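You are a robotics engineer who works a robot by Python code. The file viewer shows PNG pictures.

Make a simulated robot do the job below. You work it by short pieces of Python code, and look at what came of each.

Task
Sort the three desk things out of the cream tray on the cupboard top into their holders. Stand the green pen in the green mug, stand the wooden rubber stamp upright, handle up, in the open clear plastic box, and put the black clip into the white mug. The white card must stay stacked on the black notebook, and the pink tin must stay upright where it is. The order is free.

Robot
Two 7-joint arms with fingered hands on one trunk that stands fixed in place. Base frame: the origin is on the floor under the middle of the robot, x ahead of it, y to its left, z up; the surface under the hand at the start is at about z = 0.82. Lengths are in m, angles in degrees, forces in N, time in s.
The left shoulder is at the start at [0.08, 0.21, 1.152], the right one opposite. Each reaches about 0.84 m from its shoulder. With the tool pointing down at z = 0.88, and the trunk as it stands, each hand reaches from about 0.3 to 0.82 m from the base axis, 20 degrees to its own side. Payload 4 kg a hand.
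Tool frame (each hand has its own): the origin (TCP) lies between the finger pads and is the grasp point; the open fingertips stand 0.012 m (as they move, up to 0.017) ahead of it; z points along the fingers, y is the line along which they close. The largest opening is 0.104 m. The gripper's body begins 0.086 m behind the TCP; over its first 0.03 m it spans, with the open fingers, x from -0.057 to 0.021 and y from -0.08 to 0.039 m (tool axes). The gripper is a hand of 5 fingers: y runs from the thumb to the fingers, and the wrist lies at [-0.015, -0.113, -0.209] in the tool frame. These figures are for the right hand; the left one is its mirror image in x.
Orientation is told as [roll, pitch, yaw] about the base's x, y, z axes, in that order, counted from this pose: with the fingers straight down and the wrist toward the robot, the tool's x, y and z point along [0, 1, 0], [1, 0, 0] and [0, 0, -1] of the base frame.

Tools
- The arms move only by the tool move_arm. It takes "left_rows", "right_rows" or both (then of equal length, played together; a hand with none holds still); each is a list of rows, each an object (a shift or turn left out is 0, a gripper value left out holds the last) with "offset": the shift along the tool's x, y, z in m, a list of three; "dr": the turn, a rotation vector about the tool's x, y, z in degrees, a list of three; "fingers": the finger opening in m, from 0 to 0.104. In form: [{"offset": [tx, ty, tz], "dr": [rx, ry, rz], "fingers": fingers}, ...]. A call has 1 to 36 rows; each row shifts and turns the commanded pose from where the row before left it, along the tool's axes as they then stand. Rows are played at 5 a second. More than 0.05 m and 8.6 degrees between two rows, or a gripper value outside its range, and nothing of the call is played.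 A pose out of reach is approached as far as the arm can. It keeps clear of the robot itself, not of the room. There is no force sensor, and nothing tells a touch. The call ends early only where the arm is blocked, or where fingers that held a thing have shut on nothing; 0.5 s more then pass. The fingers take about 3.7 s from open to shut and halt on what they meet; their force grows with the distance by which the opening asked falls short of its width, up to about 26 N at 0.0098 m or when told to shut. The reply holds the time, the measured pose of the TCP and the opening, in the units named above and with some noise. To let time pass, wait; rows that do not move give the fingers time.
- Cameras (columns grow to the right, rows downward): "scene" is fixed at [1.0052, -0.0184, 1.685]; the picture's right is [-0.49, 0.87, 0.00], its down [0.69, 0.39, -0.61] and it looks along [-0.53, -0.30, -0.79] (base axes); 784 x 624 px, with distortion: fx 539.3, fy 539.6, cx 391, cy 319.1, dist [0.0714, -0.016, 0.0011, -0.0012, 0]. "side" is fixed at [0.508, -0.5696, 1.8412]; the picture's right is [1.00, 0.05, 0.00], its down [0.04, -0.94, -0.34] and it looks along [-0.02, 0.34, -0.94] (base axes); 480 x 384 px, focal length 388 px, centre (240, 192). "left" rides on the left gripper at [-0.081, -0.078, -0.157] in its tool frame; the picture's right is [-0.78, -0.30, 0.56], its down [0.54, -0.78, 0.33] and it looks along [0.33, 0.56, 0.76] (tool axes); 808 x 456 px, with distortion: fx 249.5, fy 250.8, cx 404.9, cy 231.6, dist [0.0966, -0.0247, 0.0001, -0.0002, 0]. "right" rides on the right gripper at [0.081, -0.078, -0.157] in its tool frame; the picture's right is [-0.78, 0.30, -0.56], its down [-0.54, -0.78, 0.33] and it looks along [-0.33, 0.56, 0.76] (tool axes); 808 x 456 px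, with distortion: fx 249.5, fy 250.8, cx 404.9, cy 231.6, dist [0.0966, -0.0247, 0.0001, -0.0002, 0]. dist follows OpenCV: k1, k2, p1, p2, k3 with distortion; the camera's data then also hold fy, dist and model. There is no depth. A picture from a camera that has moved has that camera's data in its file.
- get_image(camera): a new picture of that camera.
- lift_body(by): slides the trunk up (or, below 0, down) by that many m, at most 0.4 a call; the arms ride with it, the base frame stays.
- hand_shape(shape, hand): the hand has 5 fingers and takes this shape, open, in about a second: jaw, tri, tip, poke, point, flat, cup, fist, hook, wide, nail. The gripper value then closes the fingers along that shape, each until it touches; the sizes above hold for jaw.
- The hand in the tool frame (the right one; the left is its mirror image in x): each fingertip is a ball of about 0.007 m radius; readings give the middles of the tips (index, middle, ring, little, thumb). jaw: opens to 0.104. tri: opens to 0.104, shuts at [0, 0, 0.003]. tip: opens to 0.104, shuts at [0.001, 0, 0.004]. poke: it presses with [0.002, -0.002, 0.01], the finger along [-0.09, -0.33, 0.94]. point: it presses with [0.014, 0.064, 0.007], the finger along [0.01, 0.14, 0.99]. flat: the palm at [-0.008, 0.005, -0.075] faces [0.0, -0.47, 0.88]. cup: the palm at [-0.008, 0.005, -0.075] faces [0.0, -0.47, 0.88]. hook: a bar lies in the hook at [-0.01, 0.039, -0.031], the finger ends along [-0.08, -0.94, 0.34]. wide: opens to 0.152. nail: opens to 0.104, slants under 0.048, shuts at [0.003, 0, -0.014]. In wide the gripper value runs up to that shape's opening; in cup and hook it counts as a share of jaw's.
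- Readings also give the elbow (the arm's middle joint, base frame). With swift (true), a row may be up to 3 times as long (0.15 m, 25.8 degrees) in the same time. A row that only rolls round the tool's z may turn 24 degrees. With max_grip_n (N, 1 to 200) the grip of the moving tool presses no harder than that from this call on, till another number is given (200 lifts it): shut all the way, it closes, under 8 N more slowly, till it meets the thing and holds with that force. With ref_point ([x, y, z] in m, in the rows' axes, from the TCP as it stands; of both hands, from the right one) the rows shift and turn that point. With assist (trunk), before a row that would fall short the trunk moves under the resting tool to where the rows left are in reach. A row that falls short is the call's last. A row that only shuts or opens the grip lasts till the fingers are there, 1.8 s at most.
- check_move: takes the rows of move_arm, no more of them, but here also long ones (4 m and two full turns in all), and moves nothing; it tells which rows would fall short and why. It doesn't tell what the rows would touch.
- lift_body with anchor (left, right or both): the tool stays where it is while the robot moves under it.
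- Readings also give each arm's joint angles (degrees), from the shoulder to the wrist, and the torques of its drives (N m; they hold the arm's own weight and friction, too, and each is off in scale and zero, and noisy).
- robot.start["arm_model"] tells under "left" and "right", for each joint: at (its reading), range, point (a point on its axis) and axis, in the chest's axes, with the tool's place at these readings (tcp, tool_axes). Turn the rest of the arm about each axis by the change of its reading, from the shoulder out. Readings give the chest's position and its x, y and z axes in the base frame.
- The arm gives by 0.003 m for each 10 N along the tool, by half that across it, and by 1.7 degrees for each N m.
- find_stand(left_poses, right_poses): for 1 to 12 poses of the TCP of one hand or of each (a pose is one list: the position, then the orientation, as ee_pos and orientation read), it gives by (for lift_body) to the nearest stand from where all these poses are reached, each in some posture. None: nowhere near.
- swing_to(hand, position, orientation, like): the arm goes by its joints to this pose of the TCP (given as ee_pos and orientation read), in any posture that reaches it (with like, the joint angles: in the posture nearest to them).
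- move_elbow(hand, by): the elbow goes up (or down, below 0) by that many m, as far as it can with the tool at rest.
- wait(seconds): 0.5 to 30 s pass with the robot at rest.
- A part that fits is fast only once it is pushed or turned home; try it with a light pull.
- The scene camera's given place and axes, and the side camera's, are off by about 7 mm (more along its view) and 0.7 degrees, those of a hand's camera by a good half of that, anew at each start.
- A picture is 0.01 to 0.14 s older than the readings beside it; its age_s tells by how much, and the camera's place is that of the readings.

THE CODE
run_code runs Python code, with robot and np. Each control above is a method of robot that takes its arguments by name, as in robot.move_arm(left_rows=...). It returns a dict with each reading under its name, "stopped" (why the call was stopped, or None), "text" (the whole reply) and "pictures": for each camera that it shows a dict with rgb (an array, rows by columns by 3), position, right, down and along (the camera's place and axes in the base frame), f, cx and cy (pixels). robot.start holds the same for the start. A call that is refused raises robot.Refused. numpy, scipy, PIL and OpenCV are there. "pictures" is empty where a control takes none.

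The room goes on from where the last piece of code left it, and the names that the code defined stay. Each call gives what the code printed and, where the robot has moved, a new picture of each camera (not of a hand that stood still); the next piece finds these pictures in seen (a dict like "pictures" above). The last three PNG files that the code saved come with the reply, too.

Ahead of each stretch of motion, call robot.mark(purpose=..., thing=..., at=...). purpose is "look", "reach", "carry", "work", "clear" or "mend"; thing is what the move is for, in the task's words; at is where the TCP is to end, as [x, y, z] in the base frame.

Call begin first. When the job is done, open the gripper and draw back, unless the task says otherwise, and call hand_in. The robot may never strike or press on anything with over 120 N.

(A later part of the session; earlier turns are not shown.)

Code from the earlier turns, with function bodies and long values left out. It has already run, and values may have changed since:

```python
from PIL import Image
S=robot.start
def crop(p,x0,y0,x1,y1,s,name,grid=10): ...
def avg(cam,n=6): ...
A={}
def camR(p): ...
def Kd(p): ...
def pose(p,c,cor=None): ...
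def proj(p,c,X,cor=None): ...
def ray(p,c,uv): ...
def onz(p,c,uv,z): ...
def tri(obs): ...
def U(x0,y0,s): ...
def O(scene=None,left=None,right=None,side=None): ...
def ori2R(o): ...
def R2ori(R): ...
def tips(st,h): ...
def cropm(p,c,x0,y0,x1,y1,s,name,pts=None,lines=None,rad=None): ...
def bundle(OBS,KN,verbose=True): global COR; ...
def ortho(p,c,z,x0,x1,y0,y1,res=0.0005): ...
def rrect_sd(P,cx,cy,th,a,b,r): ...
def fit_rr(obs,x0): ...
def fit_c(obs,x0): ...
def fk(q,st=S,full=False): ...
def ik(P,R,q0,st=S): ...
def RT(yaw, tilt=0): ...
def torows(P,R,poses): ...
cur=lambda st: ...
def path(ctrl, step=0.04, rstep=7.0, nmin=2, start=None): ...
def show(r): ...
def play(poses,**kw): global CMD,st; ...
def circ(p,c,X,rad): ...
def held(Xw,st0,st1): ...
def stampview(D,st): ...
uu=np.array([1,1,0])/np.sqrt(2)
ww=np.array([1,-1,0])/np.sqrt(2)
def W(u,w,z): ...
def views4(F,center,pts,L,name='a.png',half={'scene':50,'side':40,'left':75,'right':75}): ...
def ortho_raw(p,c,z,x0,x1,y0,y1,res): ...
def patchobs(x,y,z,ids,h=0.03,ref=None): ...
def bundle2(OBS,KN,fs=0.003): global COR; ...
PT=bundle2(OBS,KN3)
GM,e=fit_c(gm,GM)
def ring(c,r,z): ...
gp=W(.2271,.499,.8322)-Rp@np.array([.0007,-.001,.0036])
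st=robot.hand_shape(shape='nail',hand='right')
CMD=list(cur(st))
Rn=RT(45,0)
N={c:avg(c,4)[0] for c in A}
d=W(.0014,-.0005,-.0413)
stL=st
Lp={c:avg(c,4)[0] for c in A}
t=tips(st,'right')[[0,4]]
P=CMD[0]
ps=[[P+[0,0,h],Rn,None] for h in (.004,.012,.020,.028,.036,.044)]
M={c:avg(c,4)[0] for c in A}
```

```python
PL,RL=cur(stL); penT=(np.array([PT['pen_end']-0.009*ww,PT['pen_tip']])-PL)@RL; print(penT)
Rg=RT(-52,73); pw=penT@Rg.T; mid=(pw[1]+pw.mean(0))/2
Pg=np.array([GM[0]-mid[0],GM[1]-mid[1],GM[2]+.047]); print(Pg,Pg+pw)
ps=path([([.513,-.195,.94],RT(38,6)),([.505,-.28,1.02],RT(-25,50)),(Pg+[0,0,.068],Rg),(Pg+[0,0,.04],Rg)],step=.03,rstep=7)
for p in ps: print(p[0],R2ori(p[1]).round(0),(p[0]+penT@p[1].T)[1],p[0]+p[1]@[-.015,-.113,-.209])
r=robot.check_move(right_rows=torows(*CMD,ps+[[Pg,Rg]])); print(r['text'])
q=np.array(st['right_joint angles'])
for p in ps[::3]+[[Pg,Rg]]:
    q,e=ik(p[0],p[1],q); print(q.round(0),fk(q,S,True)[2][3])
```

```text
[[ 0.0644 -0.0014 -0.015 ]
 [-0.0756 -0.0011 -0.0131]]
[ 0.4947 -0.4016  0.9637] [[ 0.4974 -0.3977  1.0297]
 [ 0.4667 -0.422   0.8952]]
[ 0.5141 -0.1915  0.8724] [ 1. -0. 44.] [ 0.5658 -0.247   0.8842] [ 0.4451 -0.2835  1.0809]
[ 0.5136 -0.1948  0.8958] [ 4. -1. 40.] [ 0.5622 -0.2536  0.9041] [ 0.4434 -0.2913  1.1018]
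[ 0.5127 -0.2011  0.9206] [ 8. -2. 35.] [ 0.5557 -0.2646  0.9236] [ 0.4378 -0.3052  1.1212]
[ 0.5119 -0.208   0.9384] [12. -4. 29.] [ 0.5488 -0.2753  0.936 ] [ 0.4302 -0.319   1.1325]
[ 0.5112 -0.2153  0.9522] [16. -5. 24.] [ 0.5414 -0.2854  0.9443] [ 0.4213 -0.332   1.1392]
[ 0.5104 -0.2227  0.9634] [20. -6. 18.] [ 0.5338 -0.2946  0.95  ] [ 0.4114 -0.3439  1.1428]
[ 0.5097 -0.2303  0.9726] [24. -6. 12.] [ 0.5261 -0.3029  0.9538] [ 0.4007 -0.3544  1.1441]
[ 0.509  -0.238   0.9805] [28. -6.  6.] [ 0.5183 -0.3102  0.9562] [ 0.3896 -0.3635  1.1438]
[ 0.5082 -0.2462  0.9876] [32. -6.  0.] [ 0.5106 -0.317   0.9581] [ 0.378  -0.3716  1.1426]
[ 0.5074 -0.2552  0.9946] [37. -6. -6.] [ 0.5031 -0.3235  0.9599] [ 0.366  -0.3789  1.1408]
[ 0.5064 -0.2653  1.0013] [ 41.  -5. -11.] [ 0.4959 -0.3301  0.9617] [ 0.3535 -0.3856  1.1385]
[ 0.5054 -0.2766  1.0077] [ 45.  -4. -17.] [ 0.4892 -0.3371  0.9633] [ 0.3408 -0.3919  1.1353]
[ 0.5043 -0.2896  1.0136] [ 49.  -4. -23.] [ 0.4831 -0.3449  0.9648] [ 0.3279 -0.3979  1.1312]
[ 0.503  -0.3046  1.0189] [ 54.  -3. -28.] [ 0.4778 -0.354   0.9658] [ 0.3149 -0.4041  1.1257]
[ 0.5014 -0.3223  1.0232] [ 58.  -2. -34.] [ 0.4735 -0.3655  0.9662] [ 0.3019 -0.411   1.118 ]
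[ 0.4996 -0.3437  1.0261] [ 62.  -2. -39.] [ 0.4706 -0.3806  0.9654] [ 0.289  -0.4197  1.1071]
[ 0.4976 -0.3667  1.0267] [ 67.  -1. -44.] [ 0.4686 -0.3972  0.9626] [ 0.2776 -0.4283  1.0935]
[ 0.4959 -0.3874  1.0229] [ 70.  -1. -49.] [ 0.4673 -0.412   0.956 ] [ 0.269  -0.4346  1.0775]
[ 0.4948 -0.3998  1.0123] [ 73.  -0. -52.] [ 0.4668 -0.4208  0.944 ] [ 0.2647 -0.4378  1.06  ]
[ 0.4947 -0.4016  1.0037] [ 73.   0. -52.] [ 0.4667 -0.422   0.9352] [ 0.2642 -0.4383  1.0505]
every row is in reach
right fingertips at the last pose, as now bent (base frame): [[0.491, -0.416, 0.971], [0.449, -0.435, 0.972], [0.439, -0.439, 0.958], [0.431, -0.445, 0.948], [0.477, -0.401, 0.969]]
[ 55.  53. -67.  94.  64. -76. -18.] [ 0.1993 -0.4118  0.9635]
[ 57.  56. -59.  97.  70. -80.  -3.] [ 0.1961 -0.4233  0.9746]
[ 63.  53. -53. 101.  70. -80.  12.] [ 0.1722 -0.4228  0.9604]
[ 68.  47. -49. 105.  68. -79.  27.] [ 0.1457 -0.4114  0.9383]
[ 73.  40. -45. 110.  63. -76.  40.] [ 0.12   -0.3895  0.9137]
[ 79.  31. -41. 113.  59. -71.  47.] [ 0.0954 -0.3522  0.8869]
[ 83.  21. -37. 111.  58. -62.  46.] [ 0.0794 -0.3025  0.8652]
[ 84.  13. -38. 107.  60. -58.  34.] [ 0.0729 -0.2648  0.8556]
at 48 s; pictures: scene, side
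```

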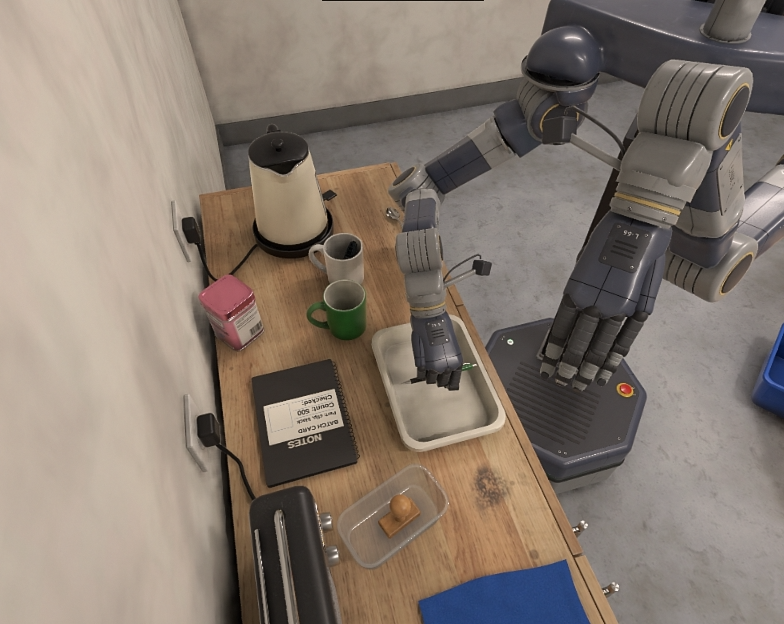

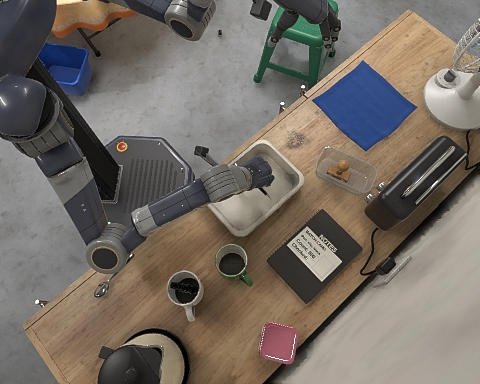

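```python
robot.mark(purpose='carry',thing='green pen',at=Pg.tolist())
play(ps); stO=st
Op={c:avg(c,4)[0] for c in A}
P,R=cur(st)
def v3(F,center,pts,L,name='a.png'):
    ims=[]
    for c,h in [('scene',55),('side',45),('right',100)]:
        Hh,Ww=F[c]['rgb'].shape[:2]; u,v=proj(F[c],c,center)[0]; u=int(np.clip(u,h,Ww-h)); v=int(np.clip(v,h,Hh-h))
        cropm(F[c],c,u-h,v-h,u+h,v+h,int(450/h),c+'.png',pts,L,rad=.007)
hp_=np.array([[-.045,.02,-.042],[-.04,0,-.048],[-.048,.02,-.08]])
v3(Op,P-[.02,.01,.03],P+hp_@R.T,[P+penT@R.T,ring(GM,.0373,GM[2])])
```

```text
stopped None
time 52.8
right_ee_pos [0.4946, -0.4003, 1.0044]
right_orientation [73.1, 0.1, -52.0]
right_opening 0.0049
right_fingertips [[0.0043, 0.0081, -0.0148], [-0.008, -0.0027, -0.0566], [-0.0245, -0.0058, -0.0627], [-0.0366, -0.0057, -0.069], [0.0014, -0.0122, -0.0149]]
right_joint angles [83.9, 19.1, -38.2, 111.0, 58.2, -60.9, 44.0]
right_joint torques [-0.76, 7.67, 1.35, 4.67, 0.53, 1.11, -0.06]
right_elbow [0.0769, -0.2932, 0.8637]
chest position [0.0024, -0.0017, 1.1505]
err [-0.0808  1.2769  0.6715] [0.0292 0.1    0.0957]
at 53 s; pictures: scene, right, side, scene.png, side.png, right.png
```

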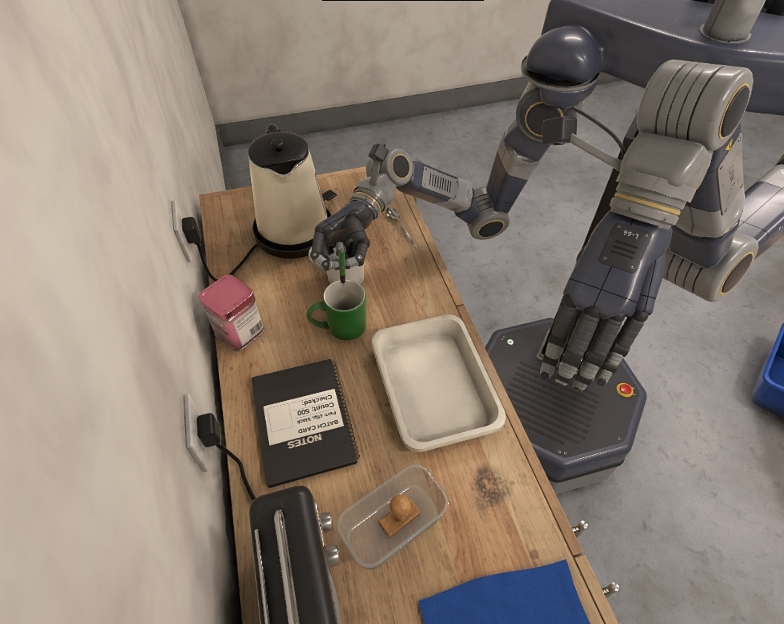

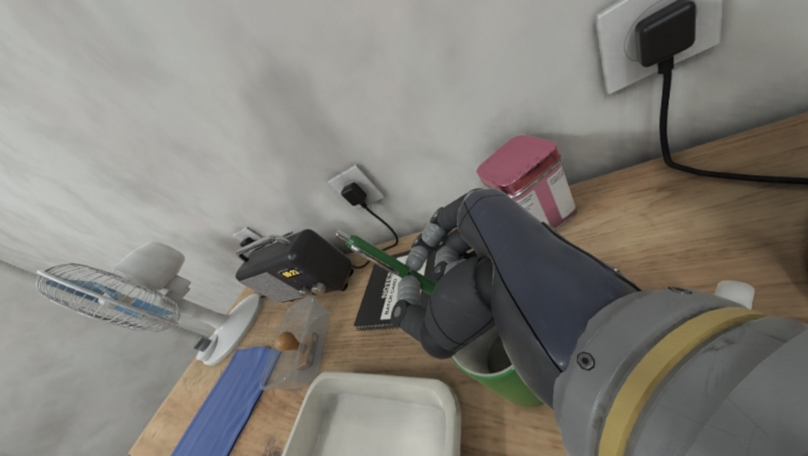

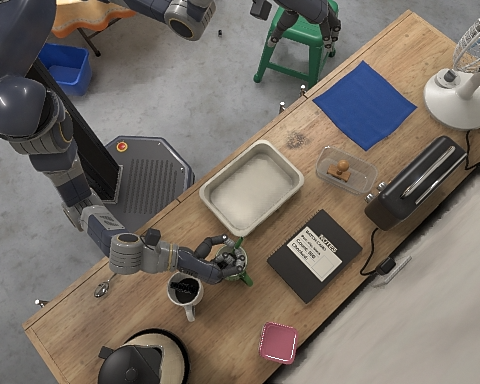

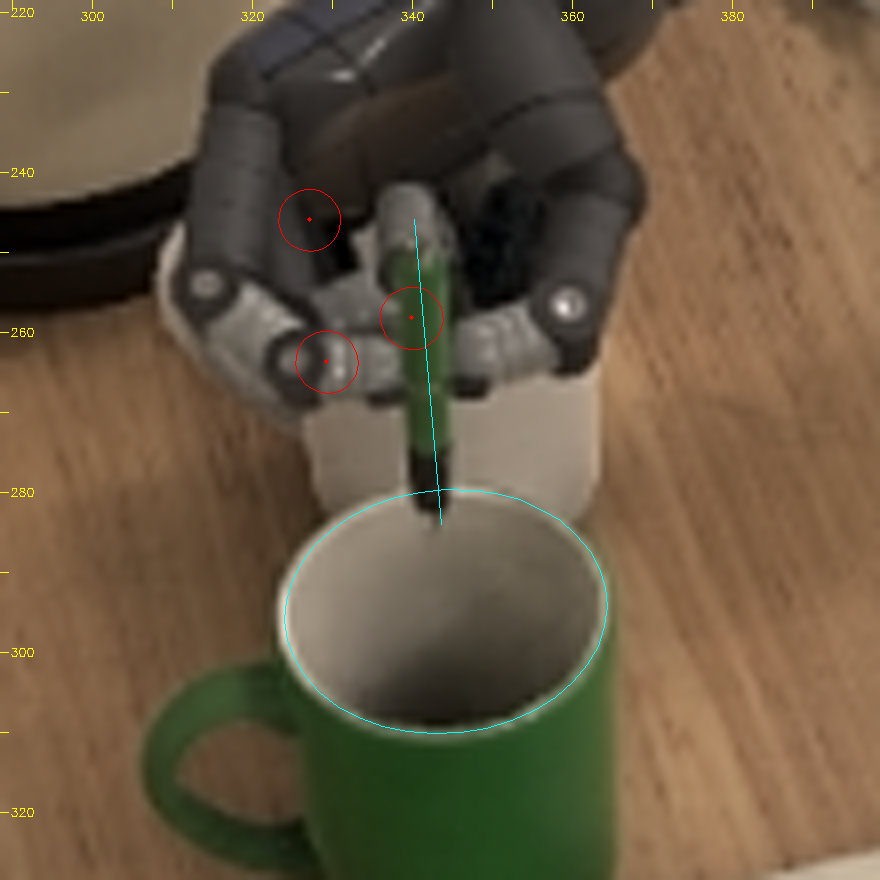

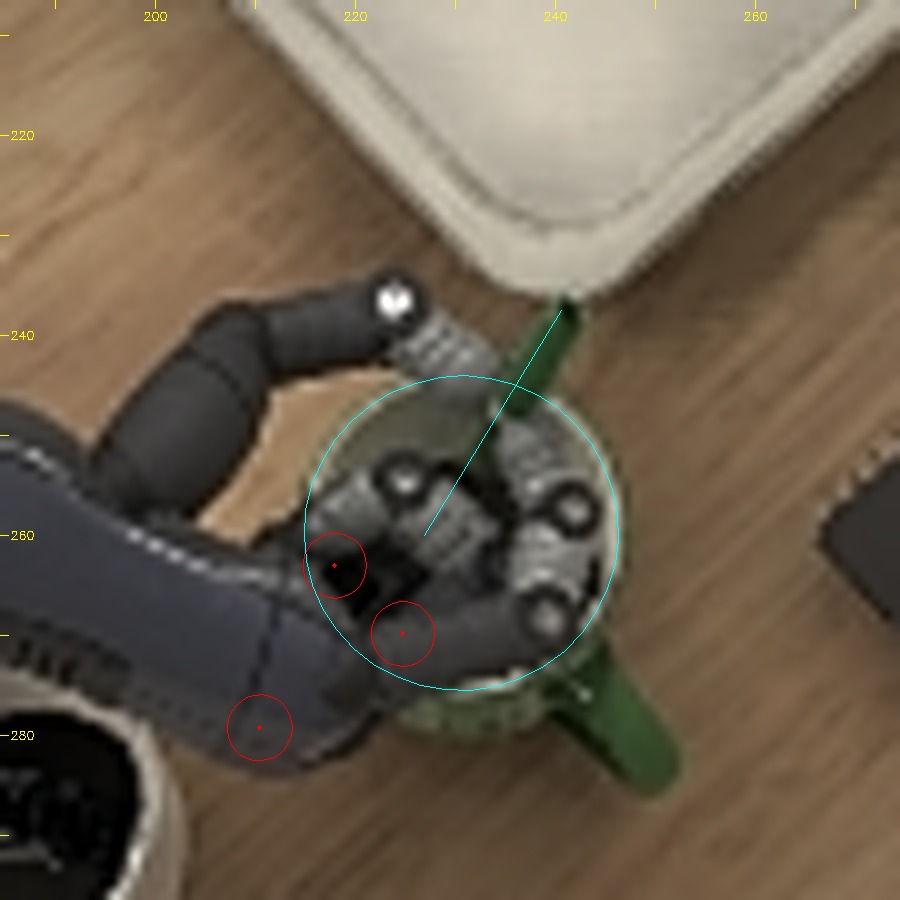

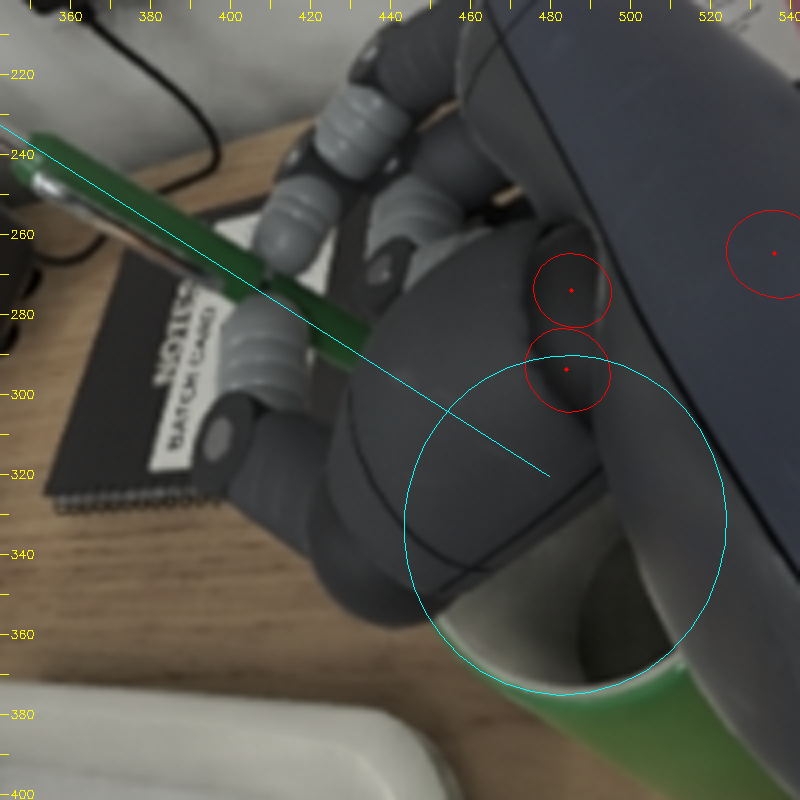

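```python
d=np.array([.4945,-.4015,.9635])-cur(st)[0]
play(path([(CMD[0]+d,Rg)],step=.02))
Q={c:avg(c,2)[0] for c in A}
P,R=cur(st); a=cropm(Q['scene'],'scene',290,230,400,340,5,'a.png',None,[P+penT@R.T,ring(GM,.0373,GM[2])])
if not st['stopped'] and np.linalg.norm(P-[.4945,-.4015,.9635])<.006:
    robot.mark(purpose='clear',thing='green pen',at=[0.42,-0.37,1.08])
    play([[CMD[0],Rg,0.032]])
Q={c:avg(c,3)[0] for c in A}
b=cropm(Q['scene'],'scene',290,230,400,340,5,'a.png',None,[ring(GM,.0373,GM[2])])
Image.fromarray(np.hstack([a,b])).save('a.png')
```

```text
stopped None
time 54.0
right_ee_pos [0.495, -0.4027, 0.9622]
right_orientation [73.1, 0.1, -52.0]
right_opening 0.0049
right_fingertips [[0.0043, 0.0081, -0.0148], [-0.008, -0.0027, -0.0566], [-0.0245, -0.0058, -0.0627], [-0.0366, -0.0057, -0.069], [0.0014, -0.0122, -0.0149]]
right_joint angles [84.8, 13.2, -38.0, 107.1, 60.4, -58.4, 34.0]
right_joint torques [-0.24, 7.11, 1.37, 5.48, 0.74, 0.98, -0.11]
right_elbow [0.0725, -0.2648, 0.8565]
chest position [0.0024, -0.0017, 1.1505]
err [ 0.4192  0.0769 -0.6285] [0.0292 0.1    0.0957]
stopped None
time 55.5
right_ee_pos [0.495, -0.4027, 0.9625]
right_orientation [73.0, 0.1, -52.0]
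right_opening 0.0319
right_fingertips [[0.0018, 0.0232, -0.0138], [-0.0082, -0.0045, -0.0481], [-0.0241, -0.0064, -0.0571], [-0.0364, -0.0078, -0.0628], [0.0008, -0.024, -0.0143]]
right_joint angles [84.8, 13.2, -38.0, 107.1, 60.4, -58.4, 34.1]
right_joint torques [-0.55, 6.16, 1.05, 5.97, 0.68, 0.94, -0.1]
right_elbow [0.0725, -0.2648, 0.8565]
chest position [0.0024, -0.0017, 1.1505]
err [ 0.4192  0.0769 -0.3285] [ 0.0292 -0.      0.0956]
at 56 s; pictures: scene, right, side, a.png
```

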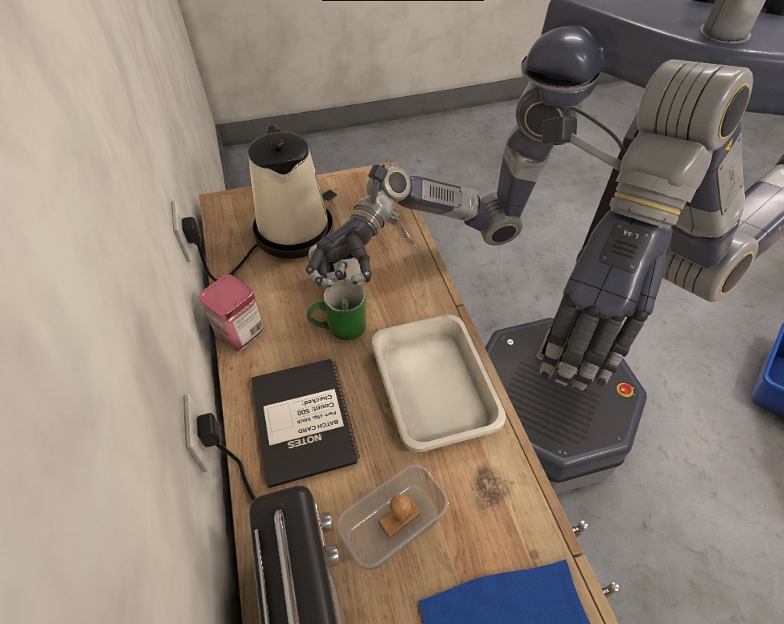

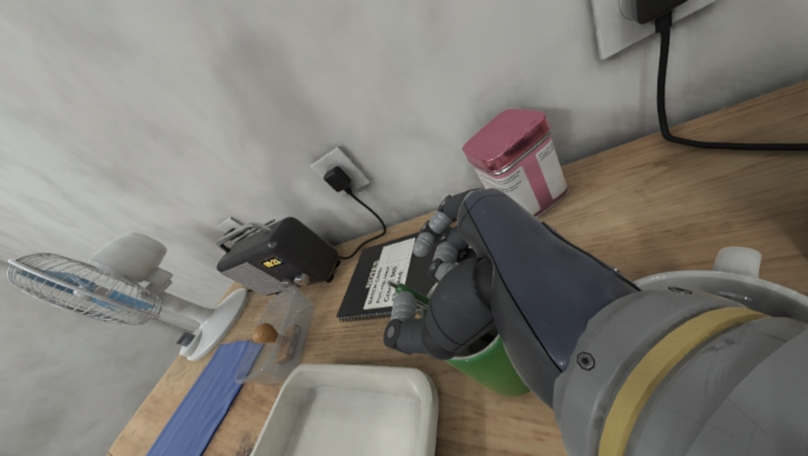

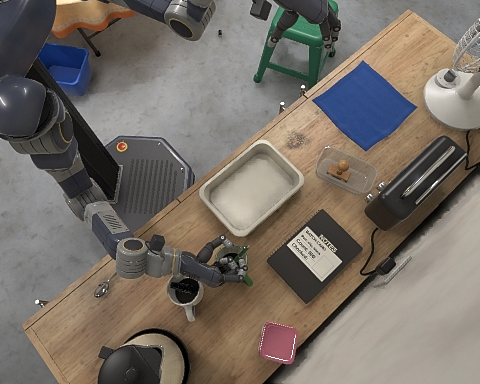

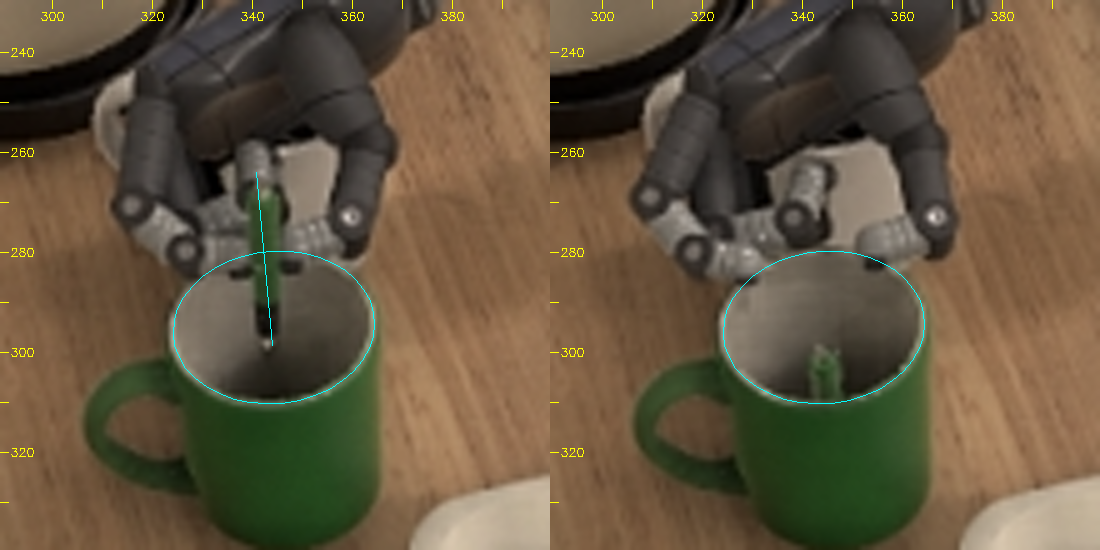

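```python
robot.mark(purpose='clear',thing='green pen',at=[0.43,-0.30,1.09])
ps=path([(CMD[0]+[-.008,-.004,.085],RT(-50,70)),([.43,-.30,1.09],RT(-28,52))],step=.035,rstep=7)
ps[1][2]=0.104
r=robot.check_move(right_rows=torows(*CMD,ps)); print(r['text'])
if r['text'].startswith('every'): play(ps)
Z={c:avg(c,4)[0] for c in A}
crop(Z['side'],70,120,400,384,3,'a.png',20); crop(A['side'],70,120,400,384,3,'b.png',20)
Image.fromarray(np.hstack([np.array(Image.open('b.png')),np.array(Image.open('a.png'))])).save('a.png')
crop(Z['scene'],190,200,520,580,3,'b.png',20)
```

```text
every row is in reach
right fingertips at the last pose, as now bent (base frame): [[0.446, -0.32, 1.1], [0.407, -0.336, 1.113], [0.397, -0.351, 1.105], [0.39, -0.36, 1.1], [0.404, -0.299, 1.099]]
stopped None
time 57.5
right_ee_pos [0.4297, -0.3014, 1.0899]
right_orientation [51.7, -0.1, -28.0]
right_opening 0.0993
right_fingertips [[0.0011, 0.058, 0.0017], [-0.0084, -0.0039, -0.0468], [-0.0247, -0.0071, -0.0555], [-0.0369, -0.0096, -0.062], [0.0007, -0.0599, 0.0014]]
right_joint angles [81.6, 50.2, -37.4, 121.6, 75.5, -89.0, 57.8]
right_joint torques [-0.47, 8.95, 3.28, 1.09, 0.19, 1.13, -0.07]
right_elbow [0.1013, -0.4288, 0.9477]
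chest position [0.0024, -0.002, 1.1506]
err [-0.3 -1.4 -0.1] [-0.0618 -0.3    -0.0786]
at 58 s; pictures: scene, right, side, a.png, b.png
```

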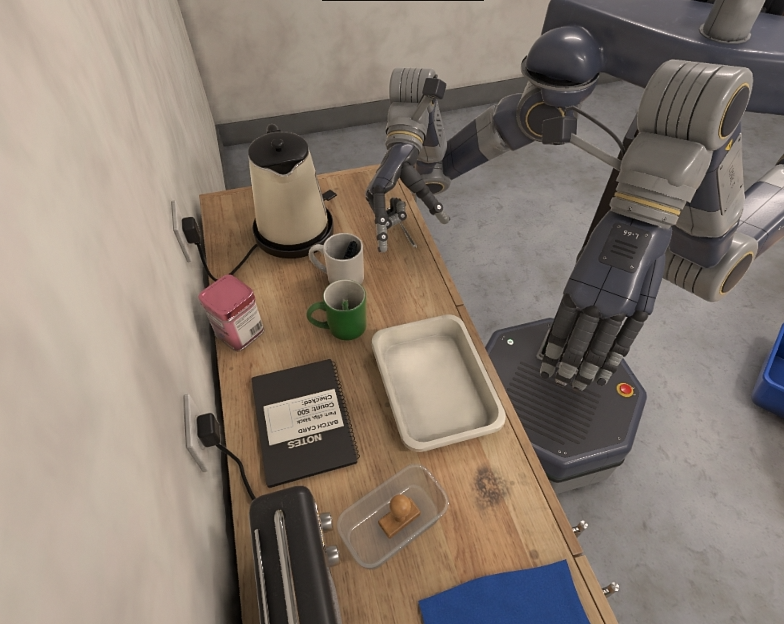

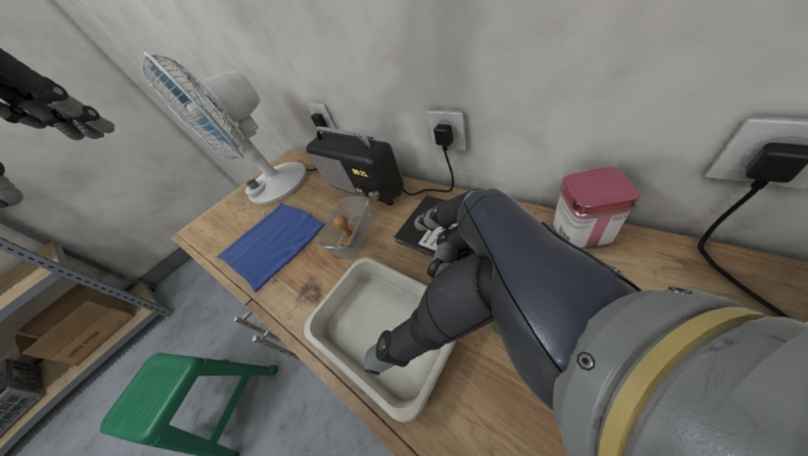

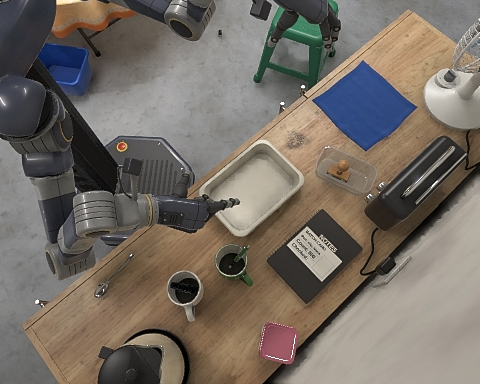

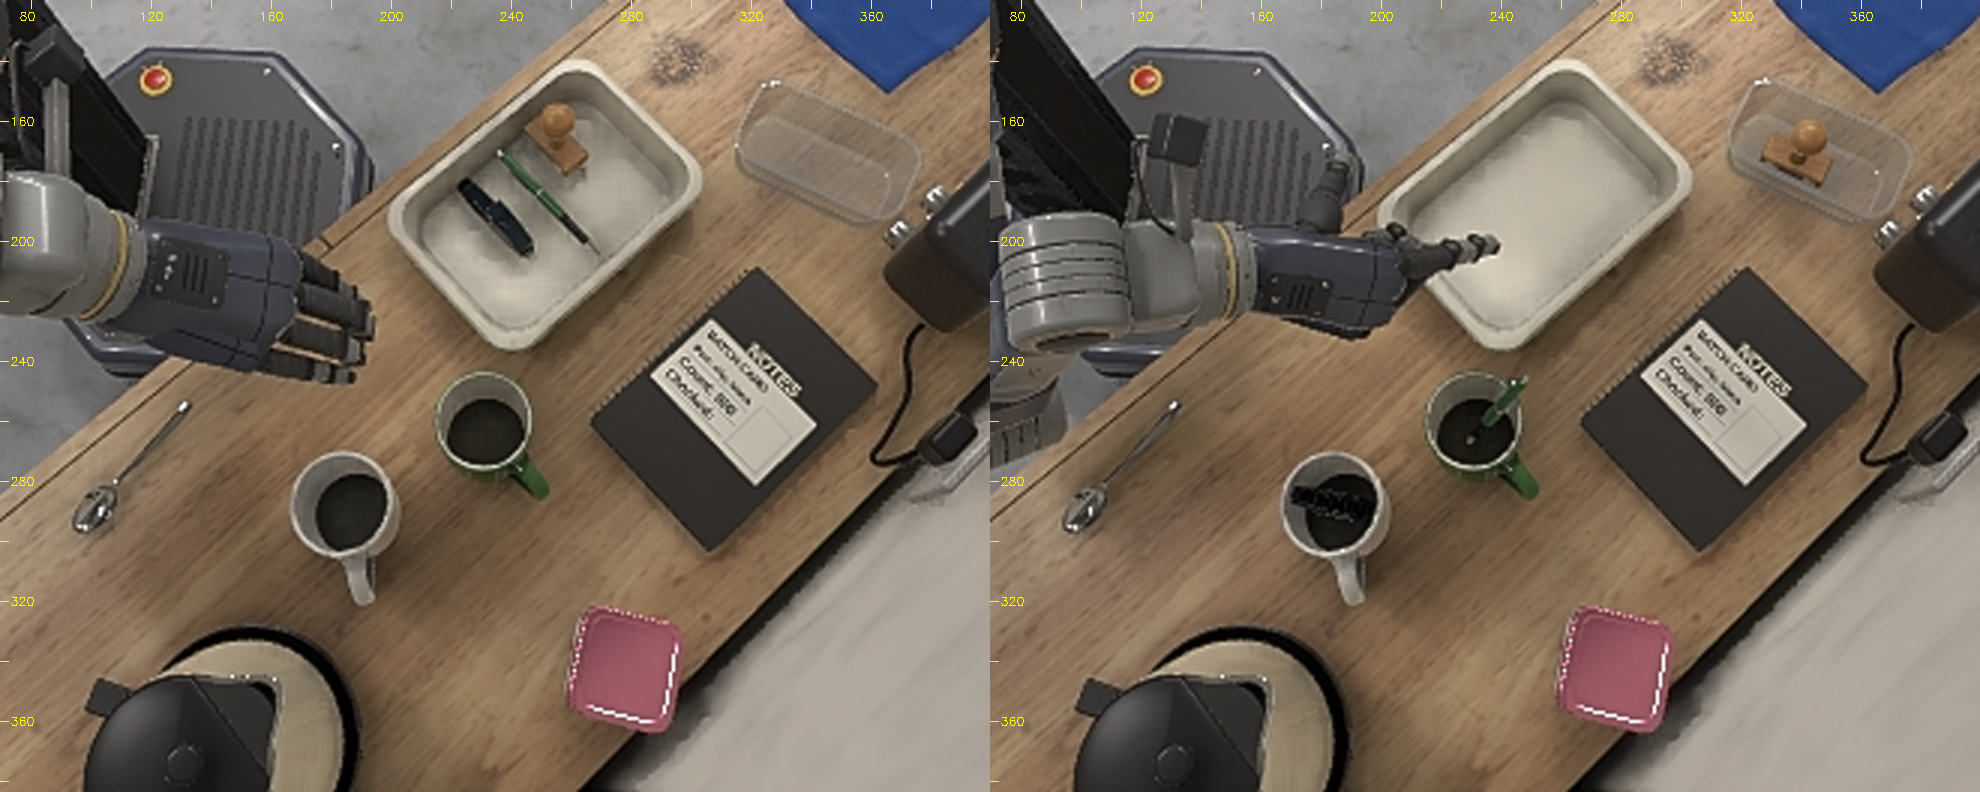

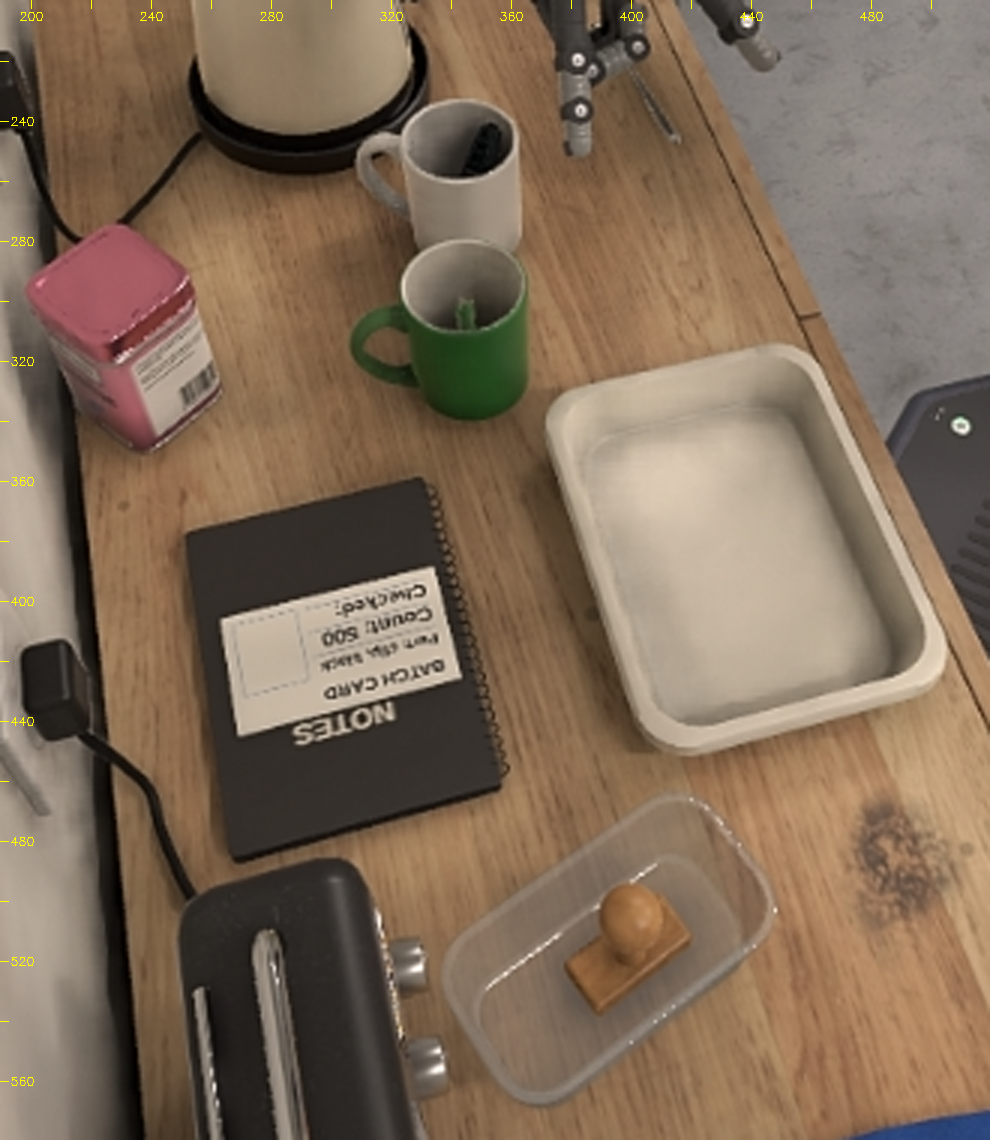

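Request:
hand_in()

```text
Handed in.
```

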